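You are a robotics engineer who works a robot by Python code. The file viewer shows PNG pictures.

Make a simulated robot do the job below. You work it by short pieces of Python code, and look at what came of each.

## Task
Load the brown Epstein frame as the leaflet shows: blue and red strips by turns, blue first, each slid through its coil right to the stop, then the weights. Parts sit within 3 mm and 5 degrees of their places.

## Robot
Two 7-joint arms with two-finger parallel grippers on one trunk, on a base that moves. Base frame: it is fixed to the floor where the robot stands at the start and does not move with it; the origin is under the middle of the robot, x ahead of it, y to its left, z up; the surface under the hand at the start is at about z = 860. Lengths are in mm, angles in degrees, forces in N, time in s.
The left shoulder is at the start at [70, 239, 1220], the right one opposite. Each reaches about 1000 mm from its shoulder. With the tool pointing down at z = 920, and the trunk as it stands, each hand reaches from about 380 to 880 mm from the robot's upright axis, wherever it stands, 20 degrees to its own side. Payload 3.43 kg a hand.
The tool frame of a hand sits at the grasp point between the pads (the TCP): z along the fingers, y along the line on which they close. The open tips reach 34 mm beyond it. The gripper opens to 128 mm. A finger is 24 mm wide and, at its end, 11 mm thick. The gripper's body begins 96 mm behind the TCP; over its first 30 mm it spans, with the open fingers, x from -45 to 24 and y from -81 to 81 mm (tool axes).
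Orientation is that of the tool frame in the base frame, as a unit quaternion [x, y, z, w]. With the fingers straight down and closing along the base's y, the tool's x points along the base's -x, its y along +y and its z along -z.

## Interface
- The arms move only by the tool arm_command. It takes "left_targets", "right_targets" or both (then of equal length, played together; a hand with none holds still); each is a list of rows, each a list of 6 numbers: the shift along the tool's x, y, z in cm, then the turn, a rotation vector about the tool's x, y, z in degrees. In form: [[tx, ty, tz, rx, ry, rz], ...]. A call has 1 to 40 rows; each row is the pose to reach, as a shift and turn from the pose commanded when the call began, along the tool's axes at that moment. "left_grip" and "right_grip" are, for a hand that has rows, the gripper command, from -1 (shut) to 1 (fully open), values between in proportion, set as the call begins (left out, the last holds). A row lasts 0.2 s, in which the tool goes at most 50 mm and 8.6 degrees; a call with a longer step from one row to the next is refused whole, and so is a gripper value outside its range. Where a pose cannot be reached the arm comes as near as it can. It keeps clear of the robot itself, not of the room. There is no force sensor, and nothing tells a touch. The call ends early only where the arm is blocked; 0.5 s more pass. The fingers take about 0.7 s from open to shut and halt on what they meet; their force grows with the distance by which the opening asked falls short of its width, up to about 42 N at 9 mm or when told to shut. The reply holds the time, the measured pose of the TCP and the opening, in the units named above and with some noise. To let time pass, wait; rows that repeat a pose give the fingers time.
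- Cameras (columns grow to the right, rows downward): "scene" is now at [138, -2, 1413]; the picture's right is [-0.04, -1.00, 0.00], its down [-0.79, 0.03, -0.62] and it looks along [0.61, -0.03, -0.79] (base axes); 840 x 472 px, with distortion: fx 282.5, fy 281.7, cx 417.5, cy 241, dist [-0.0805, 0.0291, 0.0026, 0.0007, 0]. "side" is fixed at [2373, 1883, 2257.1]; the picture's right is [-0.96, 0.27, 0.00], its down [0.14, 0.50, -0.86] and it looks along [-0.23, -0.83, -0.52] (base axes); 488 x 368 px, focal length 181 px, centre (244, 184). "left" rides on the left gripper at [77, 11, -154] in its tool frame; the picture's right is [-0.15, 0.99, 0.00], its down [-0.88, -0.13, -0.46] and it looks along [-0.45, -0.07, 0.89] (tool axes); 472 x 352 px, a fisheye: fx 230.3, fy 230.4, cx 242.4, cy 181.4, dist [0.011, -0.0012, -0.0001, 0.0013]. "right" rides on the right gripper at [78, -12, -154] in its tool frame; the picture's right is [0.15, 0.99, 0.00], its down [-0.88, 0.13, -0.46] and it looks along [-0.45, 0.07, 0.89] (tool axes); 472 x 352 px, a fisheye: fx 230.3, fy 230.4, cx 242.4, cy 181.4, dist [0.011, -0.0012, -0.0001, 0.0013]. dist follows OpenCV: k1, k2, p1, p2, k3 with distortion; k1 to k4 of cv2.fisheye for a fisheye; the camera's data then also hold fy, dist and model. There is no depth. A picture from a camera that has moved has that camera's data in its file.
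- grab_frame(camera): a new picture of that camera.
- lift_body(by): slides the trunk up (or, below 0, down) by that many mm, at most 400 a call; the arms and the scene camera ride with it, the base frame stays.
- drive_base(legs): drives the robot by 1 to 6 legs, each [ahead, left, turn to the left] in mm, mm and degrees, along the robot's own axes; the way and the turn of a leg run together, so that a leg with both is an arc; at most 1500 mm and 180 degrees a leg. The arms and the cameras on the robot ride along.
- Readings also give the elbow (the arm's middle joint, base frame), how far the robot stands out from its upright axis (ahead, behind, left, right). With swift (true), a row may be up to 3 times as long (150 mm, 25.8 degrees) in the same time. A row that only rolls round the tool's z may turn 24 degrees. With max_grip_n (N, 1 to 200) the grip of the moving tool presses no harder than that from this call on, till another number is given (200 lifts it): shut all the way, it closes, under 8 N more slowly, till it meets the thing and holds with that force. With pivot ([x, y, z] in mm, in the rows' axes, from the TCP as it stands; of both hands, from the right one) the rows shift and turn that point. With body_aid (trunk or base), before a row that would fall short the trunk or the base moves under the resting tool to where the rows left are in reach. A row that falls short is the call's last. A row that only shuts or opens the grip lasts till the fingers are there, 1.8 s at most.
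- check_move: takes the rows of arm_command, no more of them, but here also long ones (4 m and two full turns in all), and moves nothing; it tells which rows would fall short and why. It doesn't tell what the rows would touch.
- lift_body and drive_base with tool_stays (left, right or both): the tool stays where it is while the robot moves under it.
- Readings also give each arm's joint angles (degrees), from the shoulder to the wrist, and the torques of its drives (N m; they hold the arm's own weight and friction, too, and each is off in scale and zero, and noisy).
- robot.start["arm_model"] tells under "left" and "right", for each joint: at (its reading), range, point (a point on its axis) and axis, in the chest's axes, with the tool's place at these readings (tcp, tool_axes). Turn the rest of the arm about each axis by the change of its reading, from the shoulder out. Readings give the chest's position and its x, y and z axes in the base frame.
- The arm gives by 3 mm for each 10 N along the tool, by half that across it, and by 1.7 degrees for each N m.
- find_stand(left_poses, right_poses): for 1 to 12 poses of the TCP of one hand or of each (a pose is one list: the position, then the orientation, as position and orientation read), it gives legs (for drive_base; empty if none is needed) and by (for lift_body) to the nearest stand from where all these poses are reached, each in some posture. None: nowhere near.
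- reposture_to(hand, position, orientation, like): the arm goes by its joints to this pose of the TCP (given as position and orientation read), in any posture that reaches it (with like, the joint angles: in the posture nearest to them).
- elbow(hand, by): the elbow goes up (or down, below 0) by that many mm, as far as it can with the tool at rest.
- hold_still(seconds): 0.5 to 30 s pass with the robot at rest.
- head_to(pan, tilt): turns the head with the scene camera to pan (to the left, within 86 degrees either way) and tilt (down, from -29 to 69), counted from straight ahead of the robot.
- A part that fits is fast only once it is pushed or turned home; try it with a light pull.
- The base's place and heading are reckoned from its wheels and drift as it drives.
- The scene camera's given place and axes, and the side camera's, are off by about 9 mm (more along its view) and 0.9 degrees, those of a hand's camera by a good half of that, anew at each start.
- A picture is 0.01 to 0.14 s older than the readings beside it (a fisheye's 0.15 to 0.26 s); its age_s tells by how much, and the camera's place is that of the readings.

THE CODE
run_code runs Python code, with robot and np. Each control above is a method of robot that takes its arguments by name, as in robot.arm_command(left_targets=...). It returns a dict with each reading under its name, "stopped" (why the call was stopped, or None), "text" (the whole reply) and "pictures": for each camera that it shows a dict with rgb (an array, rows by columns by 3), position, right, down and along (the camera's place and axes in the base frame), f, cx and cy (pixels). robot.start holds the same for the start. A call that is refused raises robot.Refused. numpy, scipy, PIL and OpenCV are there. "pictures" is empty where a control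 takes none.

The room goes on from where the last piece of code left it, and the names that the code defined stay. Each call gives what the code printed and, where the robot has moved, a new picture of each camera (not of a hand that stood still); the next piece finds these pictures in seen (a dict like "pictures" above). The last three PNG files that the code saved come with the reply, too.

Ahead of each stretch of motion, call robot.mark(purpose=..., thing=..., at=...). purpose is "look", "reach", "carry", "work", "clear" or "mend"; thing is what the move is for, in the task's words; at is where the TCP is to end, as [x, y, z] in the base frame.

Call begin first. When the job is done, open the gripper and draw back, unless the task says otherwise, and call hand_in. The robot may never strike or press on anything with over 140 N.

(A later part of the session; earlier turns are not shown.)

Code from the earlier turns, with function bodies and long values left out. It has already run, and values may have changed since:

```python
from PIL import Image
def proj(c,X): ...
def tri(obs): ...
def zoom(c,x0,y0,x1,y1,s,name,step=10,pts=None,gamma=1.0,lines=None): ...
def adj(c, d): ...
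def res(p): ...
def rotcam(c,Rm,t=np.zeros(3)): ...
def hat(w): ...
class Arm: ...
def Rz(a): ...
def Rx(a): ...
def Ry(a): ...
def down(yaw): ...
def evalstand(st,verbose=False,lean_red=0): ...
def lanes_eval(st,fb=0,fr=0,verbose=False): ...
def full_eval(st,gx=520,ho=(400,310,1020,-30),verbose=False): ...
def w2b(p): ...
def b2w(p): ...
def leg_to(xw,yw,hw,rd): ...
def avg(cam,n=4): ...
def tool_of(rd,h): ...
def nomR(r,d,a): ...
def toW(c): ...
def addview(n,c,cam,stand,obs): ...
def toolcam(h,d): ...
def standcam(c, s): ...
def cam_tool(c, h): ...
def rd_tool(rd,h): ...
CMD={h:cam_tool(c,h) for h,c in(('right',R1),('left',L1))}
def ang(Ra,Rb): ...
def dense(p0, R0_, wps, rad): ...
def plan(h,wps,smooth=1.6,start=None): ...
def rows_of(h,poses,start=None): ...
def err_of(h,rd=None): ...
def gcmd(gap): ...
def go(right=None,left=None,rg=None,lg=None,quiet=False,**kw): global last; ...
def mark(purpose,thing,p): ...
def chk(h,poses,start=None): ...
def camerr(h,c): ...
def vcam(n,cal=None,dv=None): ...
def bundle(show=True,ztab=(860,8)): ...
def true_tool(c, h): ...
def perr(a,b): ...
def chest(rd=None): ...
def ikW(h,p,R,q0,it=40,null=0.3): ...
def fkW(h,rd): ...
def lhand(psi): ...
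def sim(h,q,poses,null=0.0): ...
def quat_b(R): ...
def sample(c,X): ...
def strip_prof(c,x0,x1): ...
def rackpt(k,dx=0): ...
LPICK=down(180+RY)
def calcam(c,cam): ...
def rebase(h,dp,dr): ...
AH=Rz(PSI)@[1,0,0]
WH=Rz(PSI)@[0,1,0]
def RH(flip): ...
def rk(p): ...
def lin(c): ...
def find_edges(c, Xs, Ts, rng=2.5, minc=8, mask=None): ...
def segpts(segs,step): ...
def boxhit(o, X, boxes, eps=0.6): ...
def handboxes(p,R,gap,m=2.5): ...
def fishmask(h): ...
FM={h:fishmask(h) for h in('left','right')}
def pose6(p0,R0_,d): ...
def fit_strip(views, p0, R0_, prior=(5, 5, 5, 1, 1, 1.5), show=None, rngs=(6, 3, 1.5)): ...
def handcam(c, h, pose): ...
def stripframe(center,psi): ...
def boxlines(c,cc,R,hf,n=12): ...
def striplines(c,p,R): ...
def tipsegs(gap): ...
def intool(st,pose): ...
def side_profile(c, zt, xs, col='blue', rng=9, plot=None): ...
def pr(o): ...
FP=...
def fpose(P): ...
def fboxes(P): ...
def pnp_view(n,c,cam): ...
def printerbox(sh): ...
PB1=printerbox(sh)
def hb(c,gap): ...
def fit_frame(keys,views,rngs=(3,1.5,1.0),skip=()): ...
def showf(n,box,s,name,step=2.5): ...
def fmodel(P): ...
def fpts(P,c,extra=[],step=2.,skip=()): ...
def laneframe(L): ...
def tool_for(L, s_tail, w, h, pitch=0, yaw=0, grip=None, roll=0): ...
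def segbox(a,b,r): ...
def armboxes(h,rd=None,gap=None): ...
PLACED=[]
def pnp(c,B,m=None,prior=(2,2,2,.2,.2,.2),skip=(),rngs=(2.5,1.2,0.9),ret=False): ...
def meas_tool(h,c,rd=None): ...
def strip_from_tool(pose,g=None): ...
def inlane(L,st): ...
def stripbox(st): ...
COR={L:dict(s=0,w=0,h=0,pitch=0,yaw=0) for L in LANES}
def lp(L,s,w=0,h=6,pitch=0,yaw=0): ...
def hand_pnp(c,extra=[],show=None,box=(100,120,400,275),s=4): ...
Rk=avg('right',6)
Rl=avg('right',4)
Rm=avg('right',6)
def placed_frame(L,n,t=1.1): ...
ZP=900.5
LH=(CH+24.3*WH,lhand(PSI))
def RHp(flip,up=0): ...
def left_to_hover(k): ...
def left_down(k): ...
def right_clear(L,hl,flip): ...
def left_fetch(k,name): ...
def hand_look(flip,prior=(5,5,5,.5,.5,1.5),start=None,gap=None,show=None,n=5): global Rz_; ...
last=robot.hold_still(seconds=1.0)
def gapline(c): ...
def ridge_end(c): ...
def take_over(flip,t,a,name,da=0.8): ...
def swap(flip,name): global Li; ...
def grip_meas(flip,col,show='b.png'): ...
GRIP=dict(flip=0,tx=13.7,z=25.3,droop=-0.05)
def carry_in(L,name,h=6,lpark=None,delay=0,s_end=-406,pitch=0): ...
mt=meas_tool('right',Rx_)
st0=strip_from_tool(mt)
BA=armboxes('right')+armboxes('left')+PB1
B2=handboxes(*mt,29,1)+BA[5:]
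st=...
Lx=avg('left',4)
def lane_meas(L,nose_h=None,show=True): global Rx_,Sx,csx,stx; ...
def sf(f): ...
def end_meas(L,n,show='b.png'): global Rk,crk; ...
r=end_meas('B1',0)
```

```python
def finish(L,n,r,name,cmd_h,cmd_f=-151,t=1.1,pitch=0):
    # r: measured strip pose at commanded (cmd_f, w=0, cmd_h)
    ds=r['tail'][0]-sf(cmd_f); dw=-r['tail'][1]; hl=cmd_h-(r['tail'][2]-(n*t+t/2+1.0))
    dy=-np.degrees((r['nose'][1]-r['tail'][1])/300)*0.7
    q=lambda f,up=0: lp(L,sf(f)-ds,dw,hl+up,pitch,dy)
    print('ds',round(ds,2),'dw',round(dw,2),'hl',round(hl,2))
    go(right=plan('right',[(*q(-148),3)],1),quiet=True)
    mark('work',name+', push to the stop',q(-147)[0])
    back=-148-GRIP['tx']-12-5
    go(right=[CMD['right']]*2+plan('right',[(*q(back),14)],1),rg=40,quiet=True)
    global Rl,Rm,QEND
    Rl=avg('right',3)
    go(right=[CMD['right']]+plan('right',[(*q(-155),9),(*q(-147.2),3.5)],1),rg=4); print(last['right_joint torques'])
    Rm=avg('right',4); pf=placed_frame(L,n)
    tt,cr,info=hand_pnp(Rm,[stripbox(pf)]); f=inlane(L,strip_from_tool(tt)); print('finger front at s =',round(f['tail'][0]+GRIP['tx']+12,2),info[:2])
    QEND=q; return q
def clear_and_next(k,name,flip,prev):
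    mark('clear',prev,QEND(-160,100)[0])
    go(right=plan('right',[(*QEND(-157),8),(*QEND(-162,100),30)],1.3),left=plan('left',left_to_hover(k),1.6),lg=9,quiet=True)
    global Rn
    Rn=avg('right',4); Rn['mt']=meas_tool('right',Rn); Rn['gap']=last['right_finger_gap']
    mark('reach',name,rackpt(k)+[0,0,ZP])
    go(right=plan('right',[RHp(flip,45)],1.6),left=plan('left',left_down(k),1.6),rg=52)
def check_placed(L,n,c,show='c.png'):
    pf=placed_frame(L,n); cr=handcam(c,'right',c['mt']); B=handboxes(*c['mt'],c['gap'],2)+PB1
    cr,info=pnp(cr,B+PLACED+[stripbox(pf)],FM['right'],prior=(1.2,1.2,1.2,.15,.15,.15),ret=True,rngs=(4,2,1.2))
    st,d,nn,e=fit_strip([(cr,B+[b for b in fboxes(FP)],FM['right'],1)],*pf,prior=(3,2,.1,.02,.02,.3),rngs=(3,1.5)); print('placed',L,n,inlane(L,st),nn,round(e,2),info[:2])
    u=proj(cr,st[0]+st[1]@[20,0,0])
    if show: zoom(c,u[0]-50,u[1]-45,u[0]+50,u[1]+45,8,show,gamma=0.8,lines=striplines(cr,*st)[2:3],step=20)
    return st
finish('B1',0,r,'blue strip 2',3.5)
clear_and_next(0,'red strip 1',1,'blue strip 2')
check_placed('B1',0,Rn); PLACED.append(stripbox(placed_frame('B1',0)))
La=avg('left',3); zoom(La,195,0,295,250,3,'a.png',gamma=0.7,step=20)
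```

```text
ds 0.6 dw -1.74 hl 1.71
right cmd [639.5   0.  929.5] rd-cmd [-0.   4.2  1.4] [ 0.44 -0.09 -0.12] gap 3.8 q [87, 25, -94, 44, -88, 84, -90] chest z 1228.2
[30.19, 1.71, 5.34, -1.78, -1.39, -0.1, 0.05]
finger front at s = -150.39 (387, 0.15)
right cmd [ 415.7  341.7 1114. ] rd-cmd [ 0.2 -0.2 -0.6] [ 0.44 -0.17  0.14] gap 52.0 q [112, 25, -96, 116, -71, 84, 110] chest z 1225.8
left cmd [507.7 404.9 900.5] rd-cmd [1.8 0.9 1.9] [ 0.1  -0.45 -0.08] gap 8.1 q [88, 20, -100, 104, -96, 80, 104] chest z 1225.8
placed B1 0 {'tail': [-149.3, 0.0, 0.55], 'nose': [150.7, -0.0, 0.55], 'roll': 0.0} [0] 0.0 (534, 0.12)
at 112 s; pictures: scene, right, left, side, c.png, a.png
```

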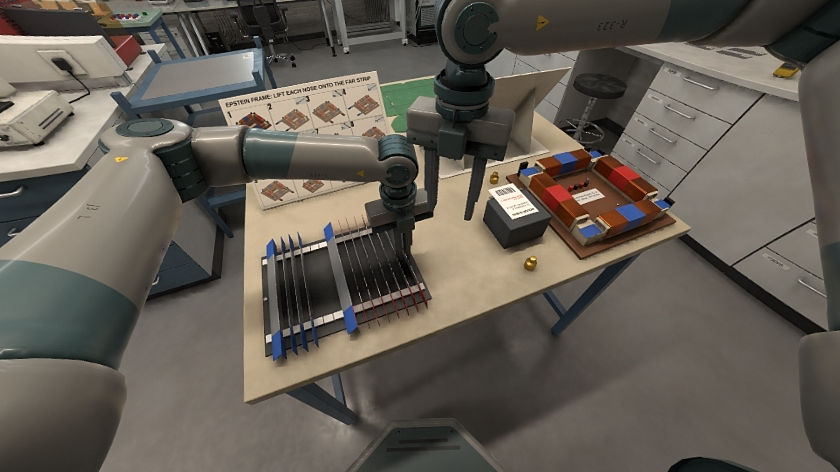

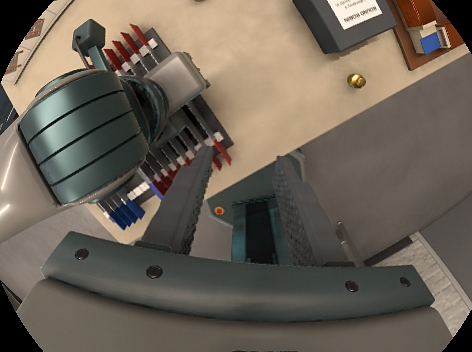

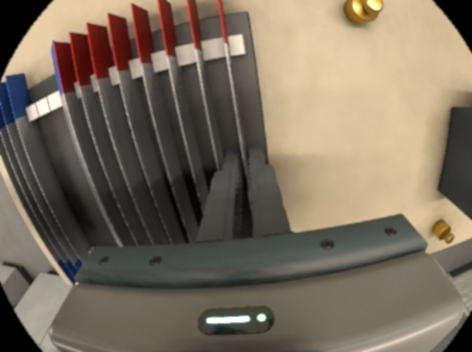

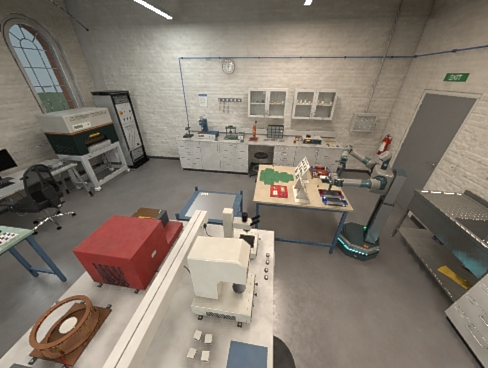

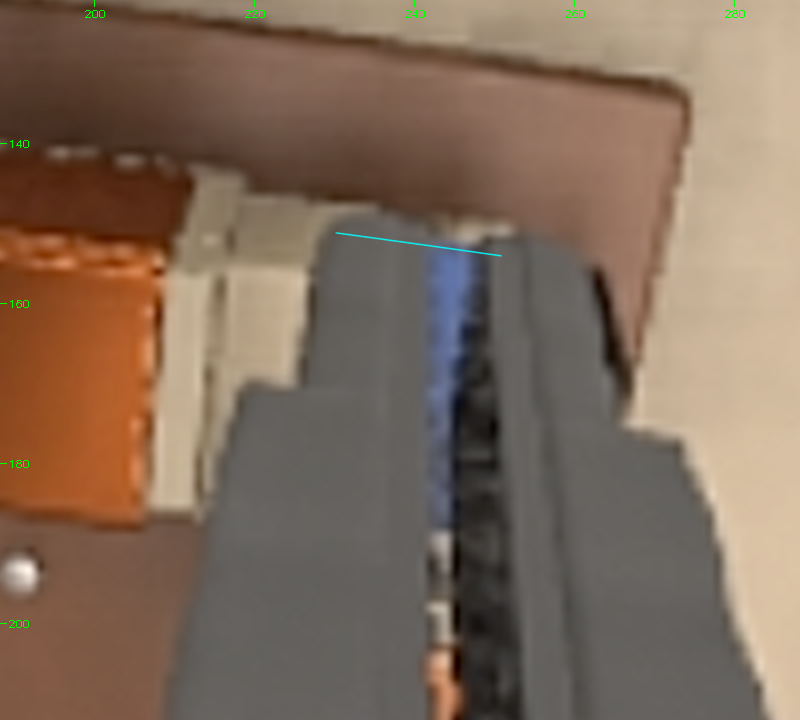

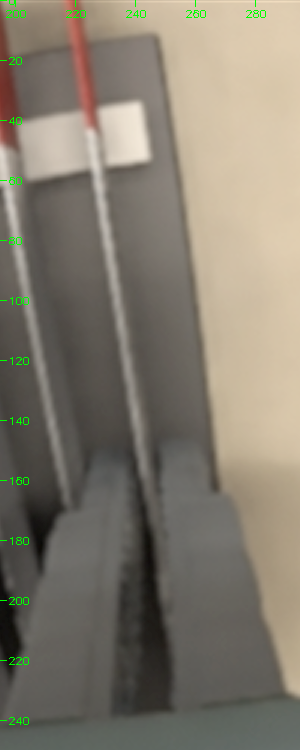

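```python
from scipy.spatial import cKDTree
def boxcloud(lo,hi,st=12):
    g=[np.linspace(a,b,max(2,int((b-a)/st)+1)) for a,b in zip(lo,hi)]; G=np.stack(np.meshgrid(*g,indexing='ij'),-1).reshape(-1,3)
    return G[((G==np.array(lo))|(G==np.array(hi))).any(1)]
def cyl(r,z0,z1): return np.array([[r*np.cos(a),r*np.sin(a),z] for a in np.linspace(0,6.28,24) for z in np.arange(z0,z1+1,12)])
def handcloud(gap): return np.vstack([boxcloud((-13,-gap/2-15,-96),(13,gap/2+15,34)),boxcloud((-45,-81,-126),(24,81,-96)),boxcloud((-45,-84,-175),(35,84,-126)),cyl(58,-300,-175),boxcloud((55,-30,-200),(110,30,-135))])
HL,HR=handcloud(1),handcloud(52); STRIPC=boxcloud((-150,-1,5),(150,1,38))
def clearance(pl,prr):
    n=max(len(pl),len(prr)); out=[]
    for i in range(n):
        a=pl[min(i,len(pl)-1)]; b=prr[min(i,len(prr)-1)]; T=cKDTree(b[0]+HR@b[1].T)
        out.append((int(T.query(a[0]+HL@a[1].T)[0].min()),int(T.query(a[0]+STRIPC@a[1].T)[0].min())))
    return out
def swing(k): 
    pk=rackpt(k)+[0,0,ZP]; return plan('left',[(pk+[0,0,98],LPICK,22),(LH[0],LH[1],25)],2.5,start=(pk+[0,0,58],LPICK))
print('now',clearance([CMD['left']],[CMD['right']]))
def RWAIT(flip): return (RHp(flip,45)[0]-110*WH-35*AH,RHp(flip,45)[1])
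for k,flip in((0,1),(3,1),(7,1),(8,0),(11,0),(13,0)):
    s=swing(k); print(k,'stay',clearance(s,[RHp(flip,45)]))
    mv=plan('right',[(*RHp(flip,45),26)],1.6,start=RWAIT(flip)); mv=[RWAIT(flip)]*(len(s)-len(mv))+mv
    print(k,'wait',clearance(s,mv))
```

```text
now [(10, 185)]
0 stay [(2, 123), (2, 112), (2, 96), (5, 84), (5, 76), (11, 70), (13, 64), (14, 59), (21, 53), (28, 49), (37, 44), (47, 41), (57, 37), (67, 34), (78, 33), (87, 32), (96, 32), (104, 32), (109, 33), (111, 34)]
0 wait [(78, 148), (79, 138), (83, 125), (84, 114), (88, 107), (95, 101), (103, 96), (110, 92), (117, 89), (124, 85), (129, 81), (136, 77), (144, 73), (147, 65), (137, 51), (126, 40), (120, 34), (117, 32), (115, 34), (111, 34)]
3 stay [(13, 148), (13, 138), (17, 124), (23, 111), (17, 100), (10, 89), (17, 80), (25, 71), (31, 62), (38, 55), (45, 48), (51, 43), (59, 39), (69, 36), (77, 34), (85, 32), (95, 32), (104, 33), (109, 33), (111, 34)]
3 wait [(118, 190), (111, 182), (104, 171), (103, 161), (109, 151), (116, 142), (122, 134), (127, 127), (131, 119), (135, 109), (139, 101), (145, 93), (151, 86), (146, 76), (133, 58), (121, 42), (117, 35), (115, 32), (114, 33), (111, 34)]
7 stay [(78, 207), (74, 200), (62, 189), (55, 174), (55, 158), (58, 142), (61, 127), (63, 112), (64, 97), (65, 84), (68, 71), (69, 59), (69, 49), (70, 41), (75, 36), (83, 34), (94, 33), (104, 33), (109, 33), (111, 34)]
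7 wait [(170, 259), (165, 254), (161, 244), (160, 232), (162, 218), (164, 205), (164, 191), (163, 176), (161, 161), (160, 147), (161, 134), (163, 121), (157, 109), (147, 94), (130, 71), (116, 48), (111, 37), (112, 32), (113, 33), (111, 34)]
8 stay [(99, 224), (92, 218), (81, 207), (75, 192), (73, 175), (73, 158), (73, 141), (73, 124), (73, 108), (73, 93), (74, 78), (73, 65), (69, 53), (69, 44), (73, 37), (80, 33), (86, 33), (95, 33), (101, 33), (103, 34)]
8 wait [(184, 278), (180, 273), (176, 263), (175, 250), (176, 235), (176, 221), (175, 206), (173, 189), (170, 173), (168, 157), (167, 143), (167, 129), (160, 115), (148, 99), (130, 74), (115, 50), (110, 37), (109, 32), (104, 33), (103, 34)]
11 stay [(150, 279), (145, 274), (137, 263), (131, 247), (126, 226), (120, 205), (113, 183), (106, 162), (101, 141), (95, 120), (91, 100), (82, 82), (71, 66), (66, 52), (68, 43), (76, 35), (88, 33), (95, 33), (101, 33), (103, 34)]
11 wait [(233, 335), (229, 331), (225, 322), (222, 307), (219, 289), (214, 270), (210, 249), (204, 229), (198, 208), (193, 189), (189, 170), (181, 152), (168, 135), (152, 114), (130, 85), (113, 56), (106, 38), (109, 33), (104, 33), (103, 34)]
13 stay [(188, 318), (183, 313), (176, 302), (169, 284), (161, 262), (154, 239), (144, 217), (134, 194), (125, 170), (115, 147), (107, 125), (101, 104), (84, 85), (71, 68), (65, 55), (67, 44), (75, 36), (87, 33), (95, 33), (101, 34), (103, 34)]
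13 wait [(268, 375), (265, 370), (260, 361), (256, 345), (251, 325), (243, 305), (236, 283), (227, 261), (219, 240), (213, 219), (207, 198), (200, 178), (184, 159), (170, 141), (153, 119), (131, 89), (112, 59), (105, 38), (109, 33), (104, 33), (103, 34)]
at 112 s; pictures: none, as the robot has not moved
```

```python
def left_fetch(k,name,flip,wait):
    pk=rackpt(k)+[0,0,ZP]
    go(left=[CMD['left']]*2,lg=0,quiet=True)
    a=avg('left',3); print('gap line',gapline(a),last['left_joint torques'][4:]); assert gapline(a)>0.8
    mark('carry',name+', to the right hand',LH[0])
    go(left=plan('left',[(pk+[0,0,16],LPICK,6),(pk+[0,0,58],LPICK,16)],1.2),quiet=True)
    b=avg('left',3); print('gap line',gapline(b),ridge_end(a)[0],ridge_end(b)[0]); assert gapline(b)>0.8 and abs(ridge_end(a)[0]-ridge_end(b)[0])<2.1
    s=swing(k); mv=None
    if wait:
        mv=plan('right',[(*RHp(flip,45),26)],1.6); mv=[CMD['right']]*(len(s)-len(mv))+mv
    go(left=s,right=mv)
    c=avg('left',2); print('gap line',gapline(c)); assert gapline(c)>0.8
def clear_and_next(k,name,flip,prev):
    mark('clear',prev,QEND(-160,100)[0])
    go(right=plan('right',[(*QEND(-157),8),(*QEND(-162,100),30)],1.3),left=plan('left',left_to_hover(k),1.6),lg=9,rg=52,quiet=True)
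    global Rn
    Rn=avg('right',4); Rn['mt']=meas_tool('right',Rn); Rn['gap']=last['right_finger_gap']
    mark('reach',name,rackpt(k)+[0,0,ZP])
    go(right=plan('right',[RWAIT(flip) if k<8 else RHp(flip,45)],1.6),left=plan('left',left_down(k),1.6))
mark('mend','right hand, make room for the left',RWAIT(1)[0])
go(right=plan('right',[(*RWAIT(1),40)],1.4),quiet=True)
left_fetch(0,'red strip 1',1,True)
st,t,a=hand_look(1,show='a.png')
```

```text
gap line 1.43 [0.08, 0.03, 0.0]
gap line 1.48 159.5 159.5
right cmd [ 415.7  341.7 1114. ] rd-cmd [ 0.  -0.6  0.5] [0.36 0.07 0.24] gap 52.0 q [112, 25, -96, 116, -71, 84, 111] chest z 1228.5
left cmd [ 535.6  268.6 1045. ] rd-cmd [ 0.2 -2.1 -0. ] [-0.12 -0.31 -0.19] gap 0.0 q [56, 15, -53, 69, -44, 73, 10] chest z 1228.5
gap line 1.25
strip in right tool [-11.62  -0.11  71.89] roll,droop,yaw [-0.01  0.71 -0.71] [127] 0.16
at 121 s; pictures: scene, left, side, a.png
```

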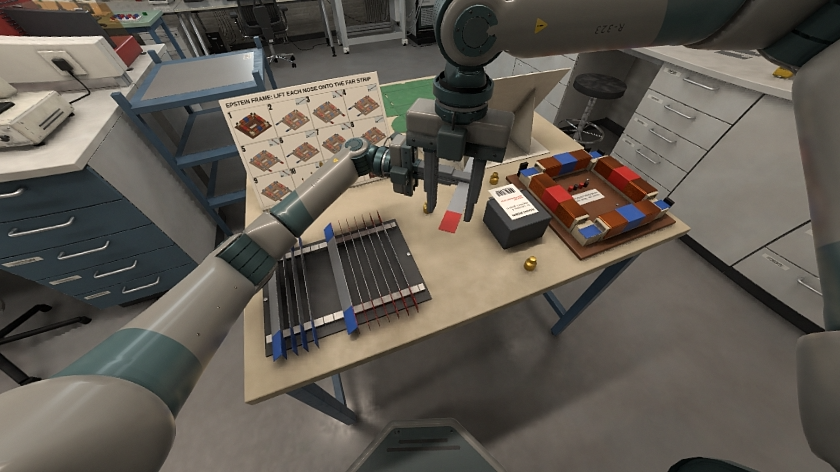

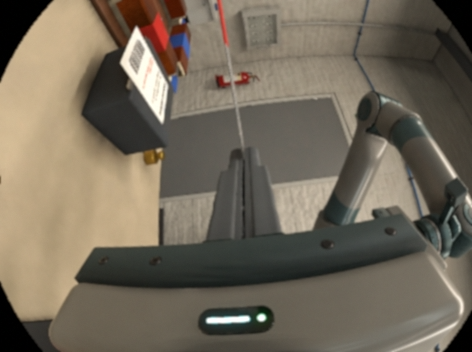

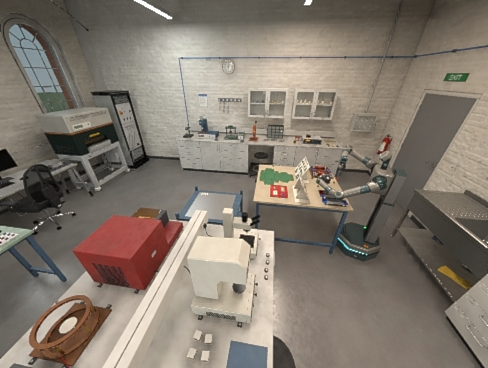

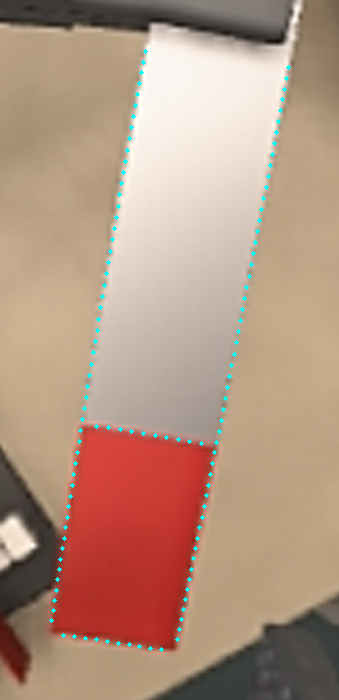

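```python
st,t,a=take_over(1,t,a,'red strip 1',da=0)
assert 8<-t[0]<15 and 23<t[2]<29.5 and abs(t[1])<2
swap(1,'red strip 1')
t,a=grip_meas(1,'red')
st,t,a=hand_look(1,prior=(5,5,5,.5,1,1.5),show='a.png')
```

```text
right cmd [ 414.9  342.5 1069. ] rd-cmd [ 0.4  1.6 -0.1] [ 0.34 -0.05  0.07] gap 52.0 q [108, 25, -99, 119, -76, 81, 113] chest z 1228.6
strip in right tool [-9.7   0.78 28.34] roll,droop,yaw [-0.01  0.2  -0.22] [127] 0.16
gap 29.0
strip in right tool [-10.01   0.23  27.76] roll,droop,yaw [-0.01  0.24 -0.46] [111] 0.17
[(110.0, -2.33, 31.0), (120.0, -2.36, 32.0), (130.0, -2.43, 33.0), (140.0, -2.54, 30.0), (-118.0, -1.56, 19.0), (-124.0, -1.47, 17.0)]
raw droop in left view 0.21 (array([-0.62,  2.9 ,  2.78]), array([-0.011, -0.267, -0.043])) (array([-0.56,  1.08, -0.22]), array([0.517, 0.25 , 0.054]))
strip in right tool [-9.99  0.25 27.72] roll,droop,yaw [-0.01  0.15 -0.44] [111] 0.16
at 126 s; pictures: scene, right, left, side, b.png, a.png
```

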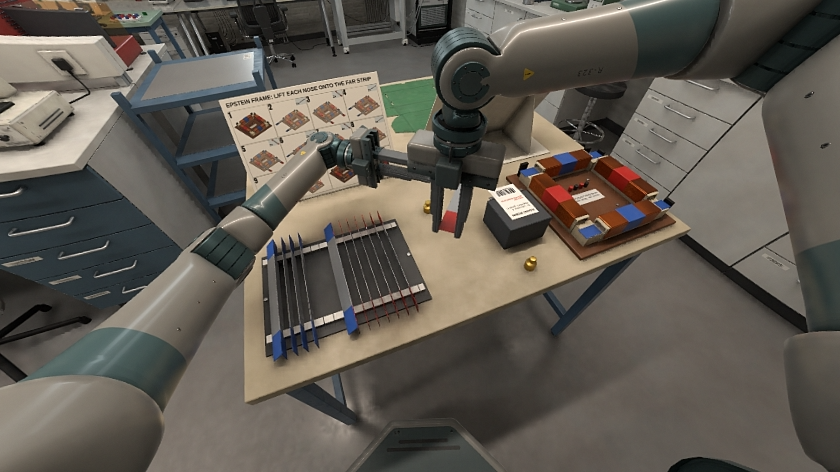

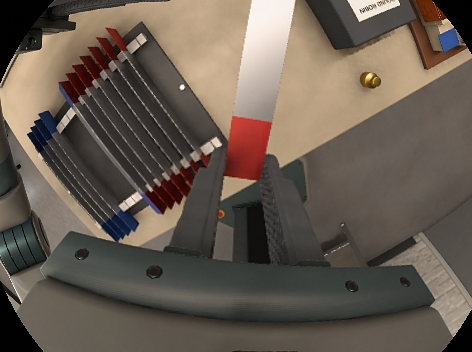

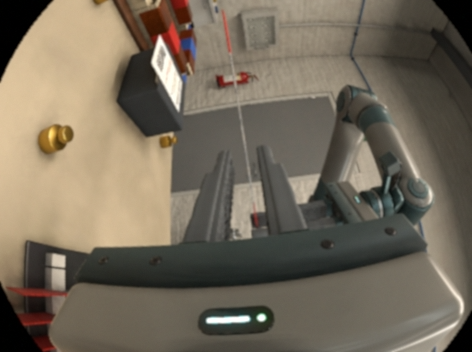

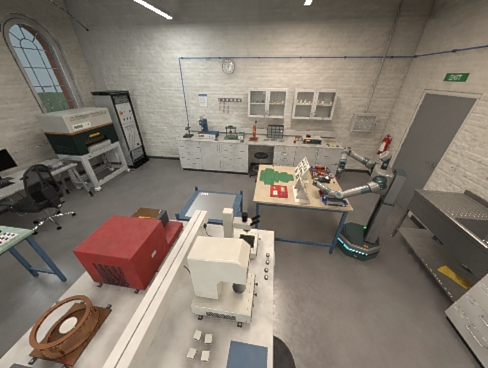

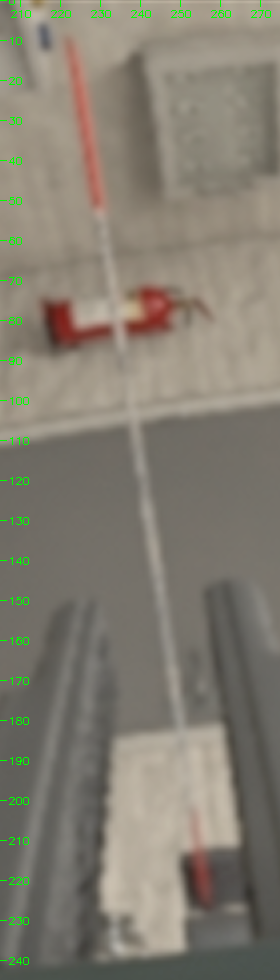

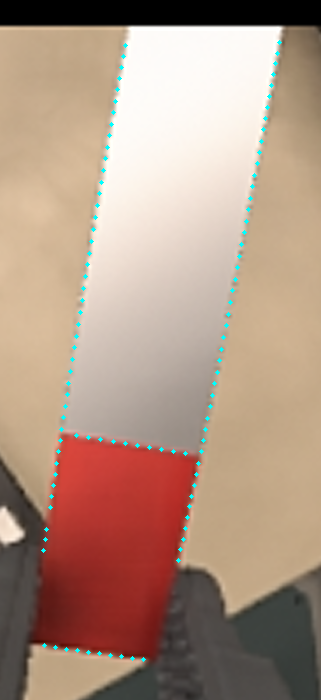

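```python
GRIP=dict(flip=1,tx=10.0,z=28.4,droop=-0.2)
def carry_in(L,name,h=6,lpark=None,delay=0,s_end=-406,pitch=0,check=False):
    Pa=lp(L,-428,0,85); via=[]
    if L[0]=='R': via=[(np.array([330,50,1045.]),down(-180-15),36)]
    pl=plan('right',via+[(*Pa,32),(*lp(L,-428,0,28),18),(*lp(L,-426,0,h+1,pitch),9),(*lp(L,s_end,0,h,pitch),8)],1.8)
    pl=[CMD['right']]*delay+pl
    if check: chk('right',pl); print(len(pl))
    mark('carry',name+', to its coil',pl[-1][0])
    go(right=pl,left=plan('left',[lpark],1.6) if lpark is not None else None)
COR['R0'].update(s=0,w=0,h=1,pitch=0,yaw=0)
pl=plan('right',[(np.array([330,50,1045.]),down(-195),36),(*lp('R0',-428,0,85),32),(*lp('R0',-428,0,7),18),(*lp('R0',-170,0,4),45)],1.8); chk('right',pl)
pl=plan('right',[(np.array([330,50,1045.]),down(-195),36),(*lp('R1',-428,0,85),32),(*lp('R1',-428,0,7),18),(*lp('R1',-170,0,4),45)],1.8); chk('right',pl)
carry_in('R0','red strip 1',7,None,0,check=True)
r=lane_meas('R0')
```

```text
every row is in reach
every row is in reach
every row is in reach
27
right cmd [121.3 -43.8 937.5] rd-cmd [ 2.8  0.4 -2.2] [ 0.4   0.13 -0.18] gap 29.0 q [104, 100, -112, 132, -97, 86, 13] chest z 1224.7
readings {'tail': [-404.05, -0.44, 5.02], 'nose': [-104.05, -1.02, 4.44], 'roll': 0.31}
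scene    {'tail': [-402.92, -0.6, 5.25], 'nose': [-102.93, -2.81, 6.38], 'roll': -0.43} [241] 0.09 (1150, 0.13, [0.04, 1.19, -0.27, 0.06, 0.03, -0.06])
   along the sight line, per mm of height: ds -0.58 dw 1.08
at 132 s; pictures: scene, right, side, a.png
```

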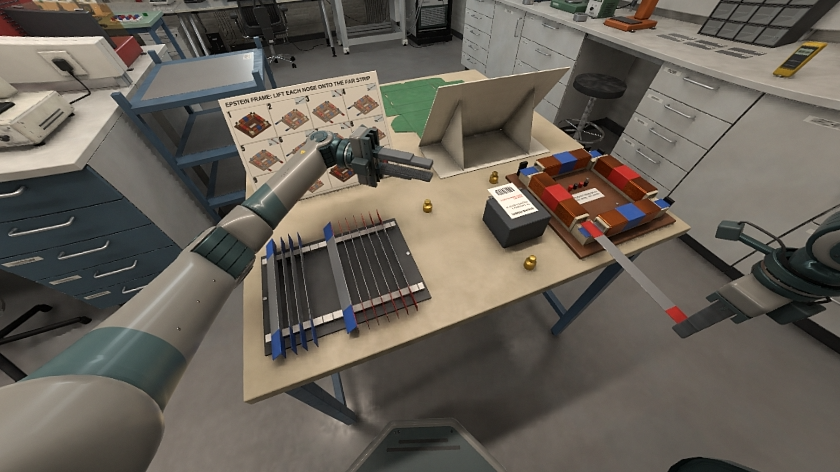

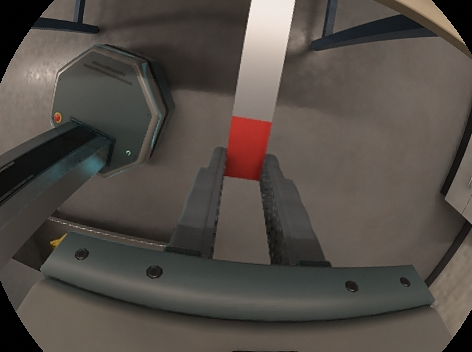

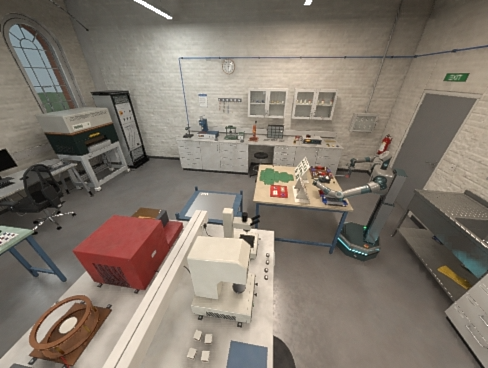

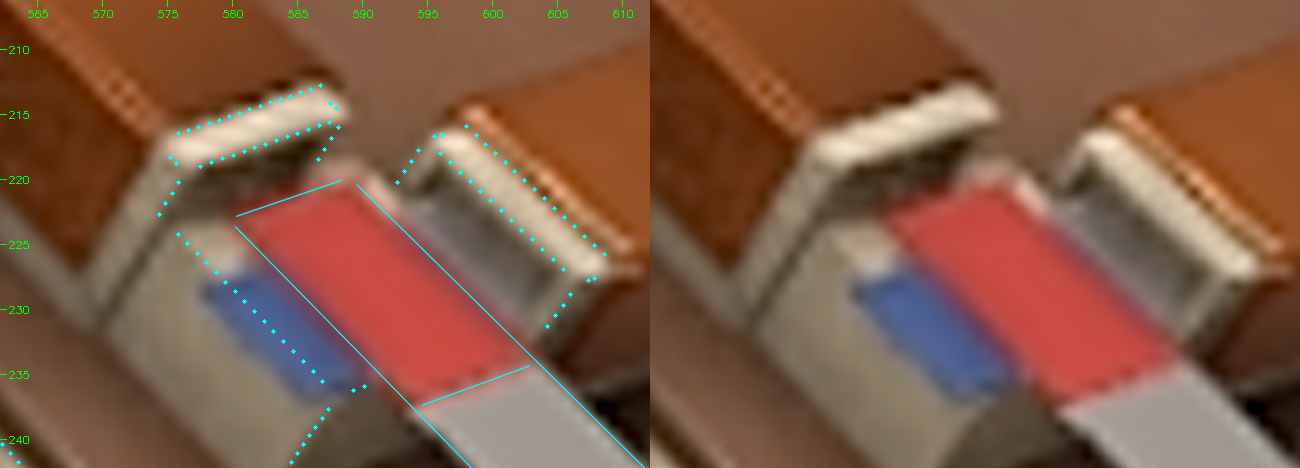

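```python
T=1.1
def rest(n): return n*T+T/2
COR['R0'].update(s=-2.5,w=0.5,h=2.8,pitch=0,yaw=0.6)
go(right=plan('right',[(*lp('R0',-400.5,0,rest(1)+2.3,-0.95),3)],1.5))
r=lane_meas('R0',rest(1))
```

```text
right cmd [124.8 -43.2 936.1] rd-cmd [ 1.1  1.4 -1.9] [ 0.02 -0.09 -0.09] gap 29.0 q [104, 99, -112, 132, -97, 86, 14] chest z 1224.7
readings {'tail': [-402.01, 1.17, 4.77], 'nose': [-102.05, 3.94, 0.53], 'roll': 0.06}
scene    {'tail': [-400.12, 1.19, 4.94], 'nose': [-100.13, 2.14, 2.37], 'roll': -0.0} [242] 0.07 (1150, 0.13, [-0.08, 1.35, -0.02, 0.07, 0.04, -0.07])
   along the sight line, per mm of height: ds -0.58 dw 1.06
   nose if resting [-99.71, 1.37, 1.65]
at 133 s; pictures: scene, right, side, a.png
```

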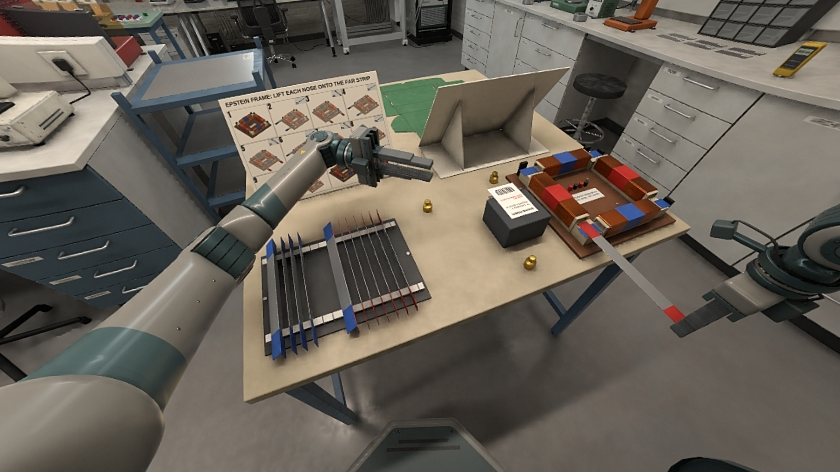

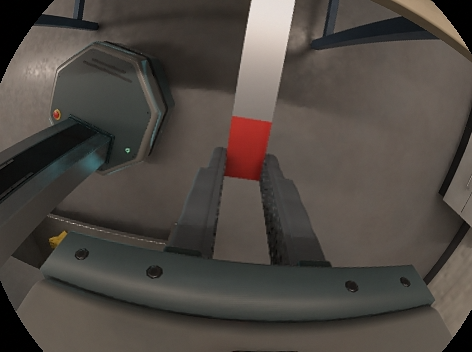

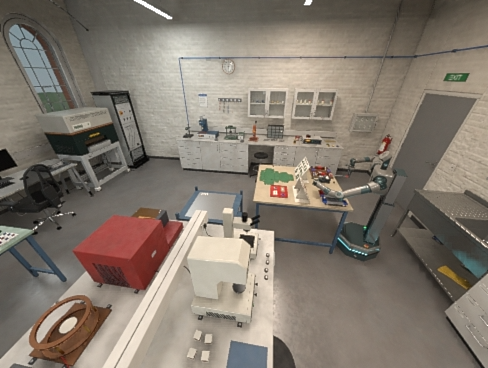

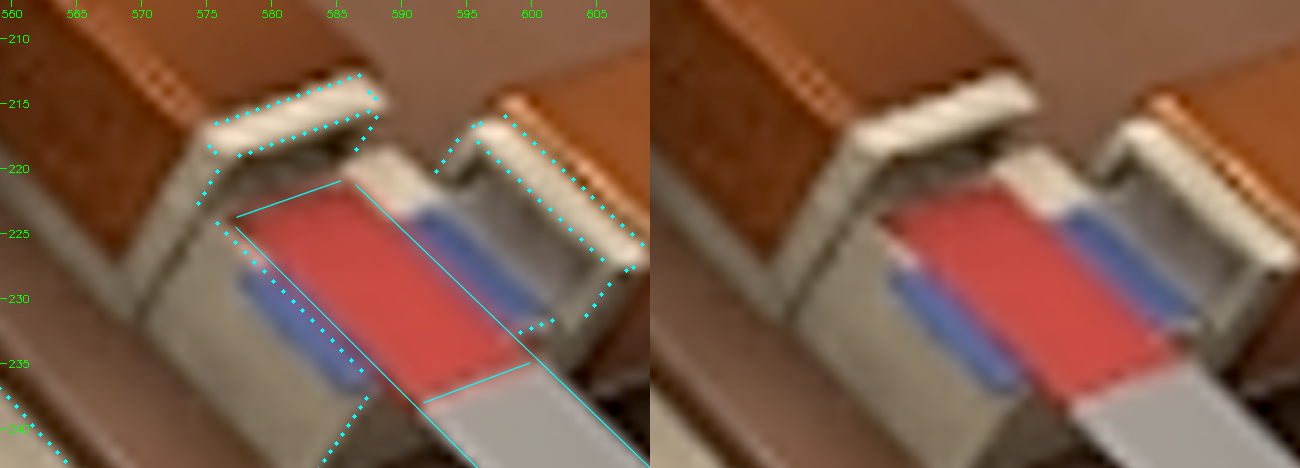

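```python
COR['R0'].update(w=-0.4,yaw=0.45,h=2.0,pitch=-0.2)
go(right=plan('right',[(*lp('R0',-398.5,0,rest(1)+2.3,-0.95),2)],1.5))
r=lane_meas('R0',rest(1))
```

```text
right cmd [126.9 -44.  935.2] rd-cmd [ 0.8  2.2 -1.3] [ 0.31 -0.46  0.17] gap 29.0 q [103, 99, -112, 132, -97, 86, 13] chest z 1224.7
readings {'tail': [-400.08, 1.73, 4.7], 'nose': [-100.11, 4.47, 1.01], 'roll': 0.33}
scene    {'tail': [-398.18, 1.62, 5.12], 'nose': [-98.2, 1.69, 2.27], 'roll': -0.44} [244] 0.07 (1154, 0.13, [-0.04, 1.46, -0.08, 0.08, 0.04, -0.07])
   along the sight line, per mm of height: ds -0.58 dw 1.07
   nose if resting [-97.84, 1.03, 1.65]
at 134 s; pictures: scene, side, a.png
```

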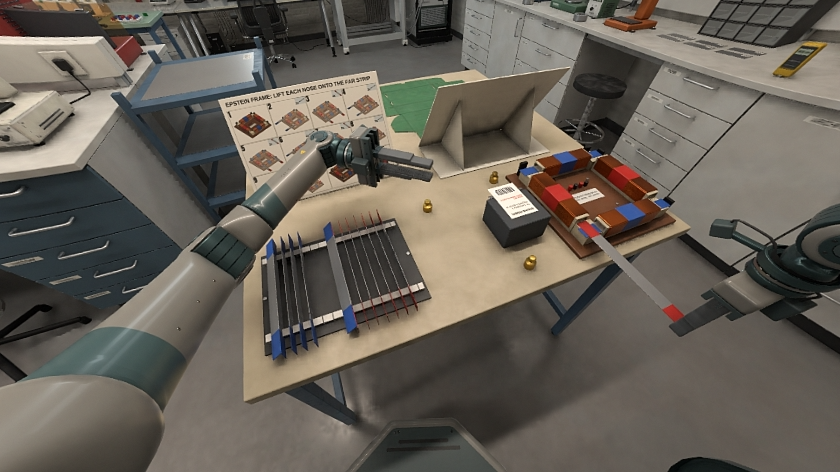

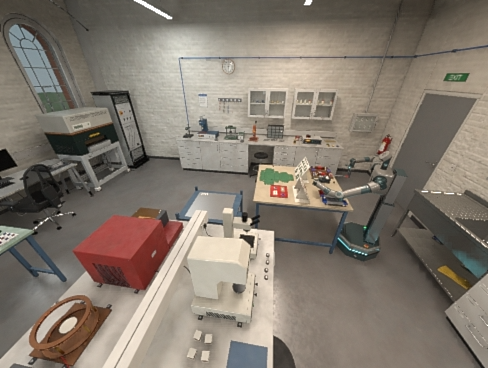

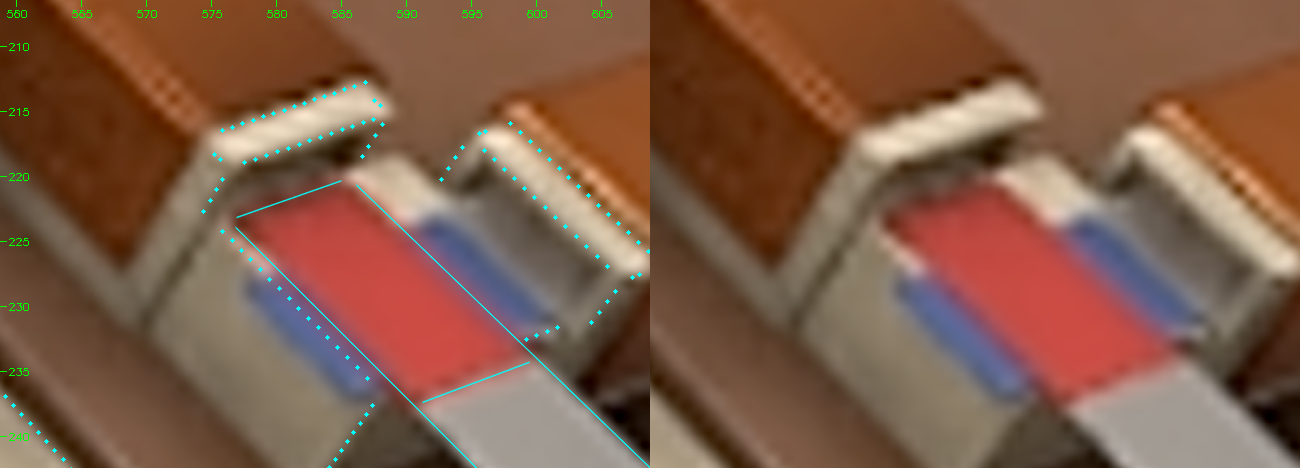

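```python
COR['R0'].update(yaw=0.48)
mark('work','red strip 1, through the left red coil',lp('R0',sf(-151),0,4.5)[0])
go(right=plan('right',[(*lp('R0',-384,0,rest(1)+2.3,-0.8),5)],1)); print(last['right_joint torques'])
r=lane_meas('R0'); assert r['nose'][0]>-89
go(right=plan('right',[(*lp('R0',-320,0,5,0.2),20),(*lp('R0',-215,0,4.5,0.55),22),(*lp('R0',sf(-151),0,4.5,0.55),12)],2)); print(last['right_joint torques'])
r=end_meas('R0',1)
Sx=avg('scene',5); zoom(Sx,505,150,555,190,20,'c.png',gamma=0.8,step=5)
```

```text
right cmd [141.3 -43.7 935.3] rd-cmd [ 1.6  0.6 -0.9] [ 0.27 -0.2  -0.19] gap 29.0 q [103, 97, -112, 131, -96, 85, 15] chest z 1224.7
[4.61, -7.12, 7.6, 0.9, 0.05, 0.02, -0.07]
readings {'tail': [-385.34, 0.28, 4.66], 'nose': [-85.38, 2.47, 0.22], 'roll': 0.29}
scene    {'tail': [-383.18, 0.17, 4.69], 'nose': [-83.18, 1.1, 2.59], 'roll': -0.51} [230] 0.07 (1150, 0.13, [-0.18, 1.08, -0.11, 0.06, 0.04, -0.05])
   along the sight line, per mm of height: ds -0.61 dw 1.07
right cmd [351.6 -39.3 936. ] rd-cmd [-0.2  1.5 -1.9] [0.02 0.04 0.03] gap 29.0 q [103, 66, -115, 107, -89, 75, 20] chest z 1224.2
[16.96, -6.99, 9.31, -0.43, -0.14, -0.18, -0.02]
(457, 0.28, [0.77, -0.8, 1.43, -0.26, -0.2, 0.07]) (array([-0.35,  1.08, -3.37]), array([ 0.09,  0.32, -0.19])) {'tail': [-175.98, 0.77, 3.19], 'nose': [124.01, 2.29, 3.36], 'roll': 0.1}
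at 138 s; pictures: scene, right, side, a.png, b.png, c.png
```

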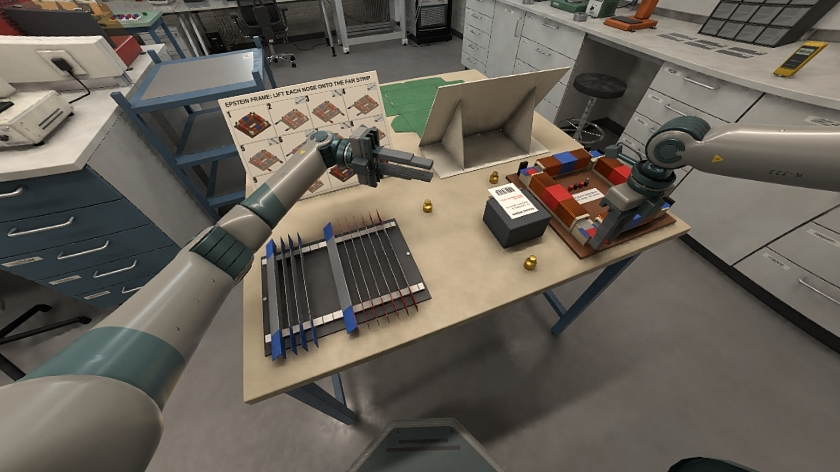

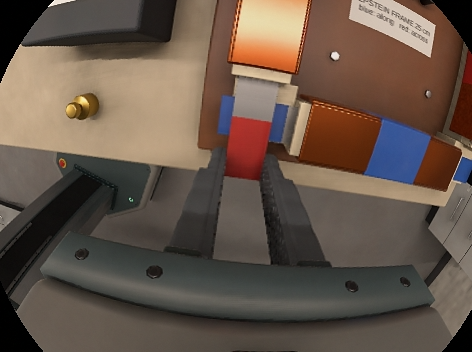

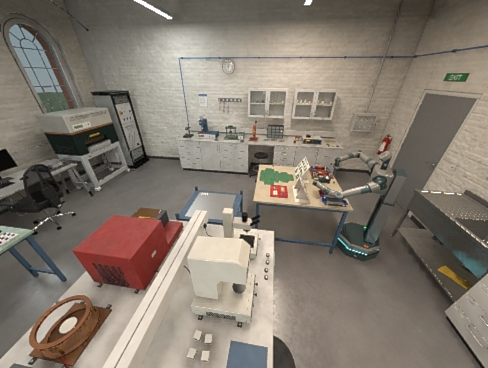

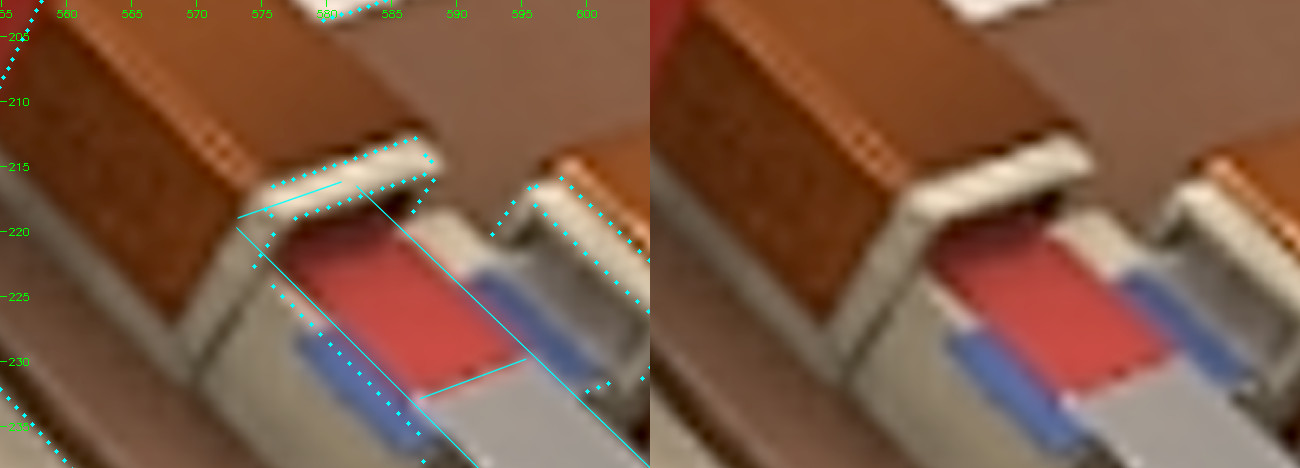

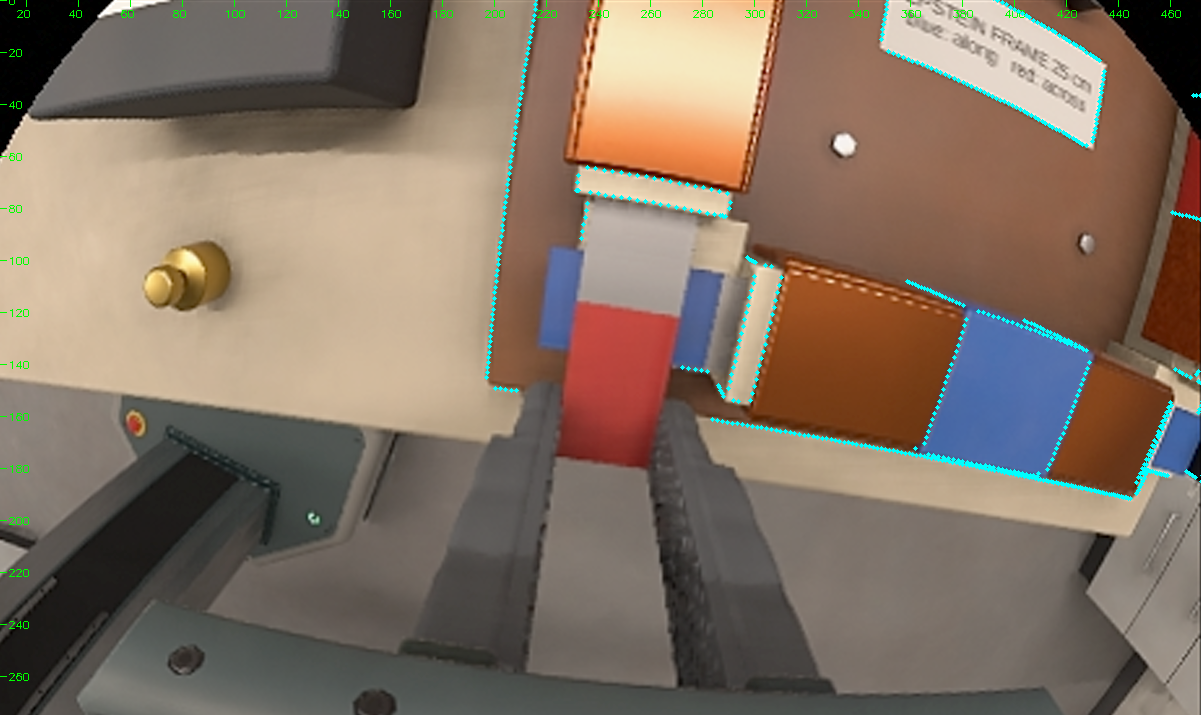

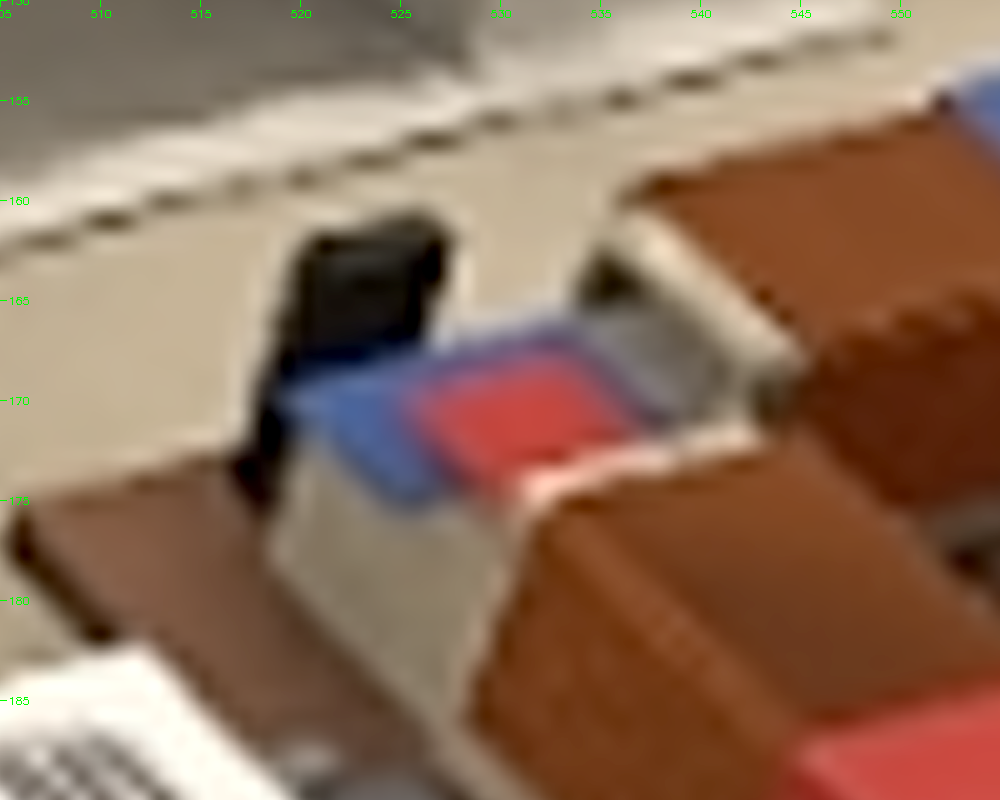

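```python
def tool_for(L,s_tail,w,h,pitch=0,yaw=0,grip=None,roll=0):
    g=grip or GRIP; o,R=laneframe(L); Rs=R@Rz(yaw-g.get('yaw',0))@Ry(-pitch-g['droop'])@Rx(roll); Rtool=Rs@down(180 if g['flip'] else 0)
    tail=o+R@[s_tail,w,h]; return tail-Rtool@np.array([(-1 if g['flip'] else 1)*g['tx'],0,g['z']]),Rtool
def strip_from_tool(pose,g=None):
    g=g or GRIP; p,R=pose; Rs=R@down(180 if g['flip'] else 0).T@Ry(g['droop'])@Rz(g.get('yaw',0))
    return p+R@[(-1 if g['flip'] else 1)*g['tx'],0,g['z']]+Rs@[0,0,0.55],Rs
GRIP['yaw']=-0.45; COR['R0']['yaw']=0.03; COR['B0']['yaw']=0.12; COR['B1']['yaw']=-0.27
r['nose'][1]-=300*np.radians(0.45)
finish('R0',1,r,'red strip 1',4.5,pitch=0.5)
clear_and_next(1,'red strip 2',1,'red strip 1')
check_placed('R0',1,Rn); PLACED.append(stripbox(placed_frame('R0',1)))
Sx=avg('scene',5); zoom(Sx,505,135,690,265,7,'b.png',gamma=0.8,step=0)
```

```text
ds -2.98 dw -0.77 hl 3.96
right cmd [358.4 -39.9 935.5] rd-cmd [-2.4 -0.1 -0.6] [ 0.2   0.74 -0.19] gap 3.9 q [102, 65, -114, 106, -89, 76, 19] chest z 1226.3
[19.12, -9.86, 11.48, -1.65, -1.02, -2.61, -0.01]
finger front at s = -148.94 (468, 0.22)
right cmd [ 318.2  279.9 1114. ] rd-cmd [ 3.  -1.8 -4.2] [ 0.2  -0.26  0.08] gap 51.6 q [120, 38, -103, 134, -68, 79, 112] chest z 1227.8
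left cmd [507.3 425.9 900.5] rd-cmd [ 1.1 -1.4  0.3] [-0.04 -0.36  0.17] gap 8.1 q [85, 23, -98, 107, -98, 82, 104] chest z 1227.8
placed R0 1 {'tail': [-149.75, -1.04, 1.65], 'nose': [150.24, -0.72, 1.65], 'roll': 0.0} [61] 0.12 (754, 0.15)
at 150 s; pictures: scene, right, left, side, c.png, b.png
```

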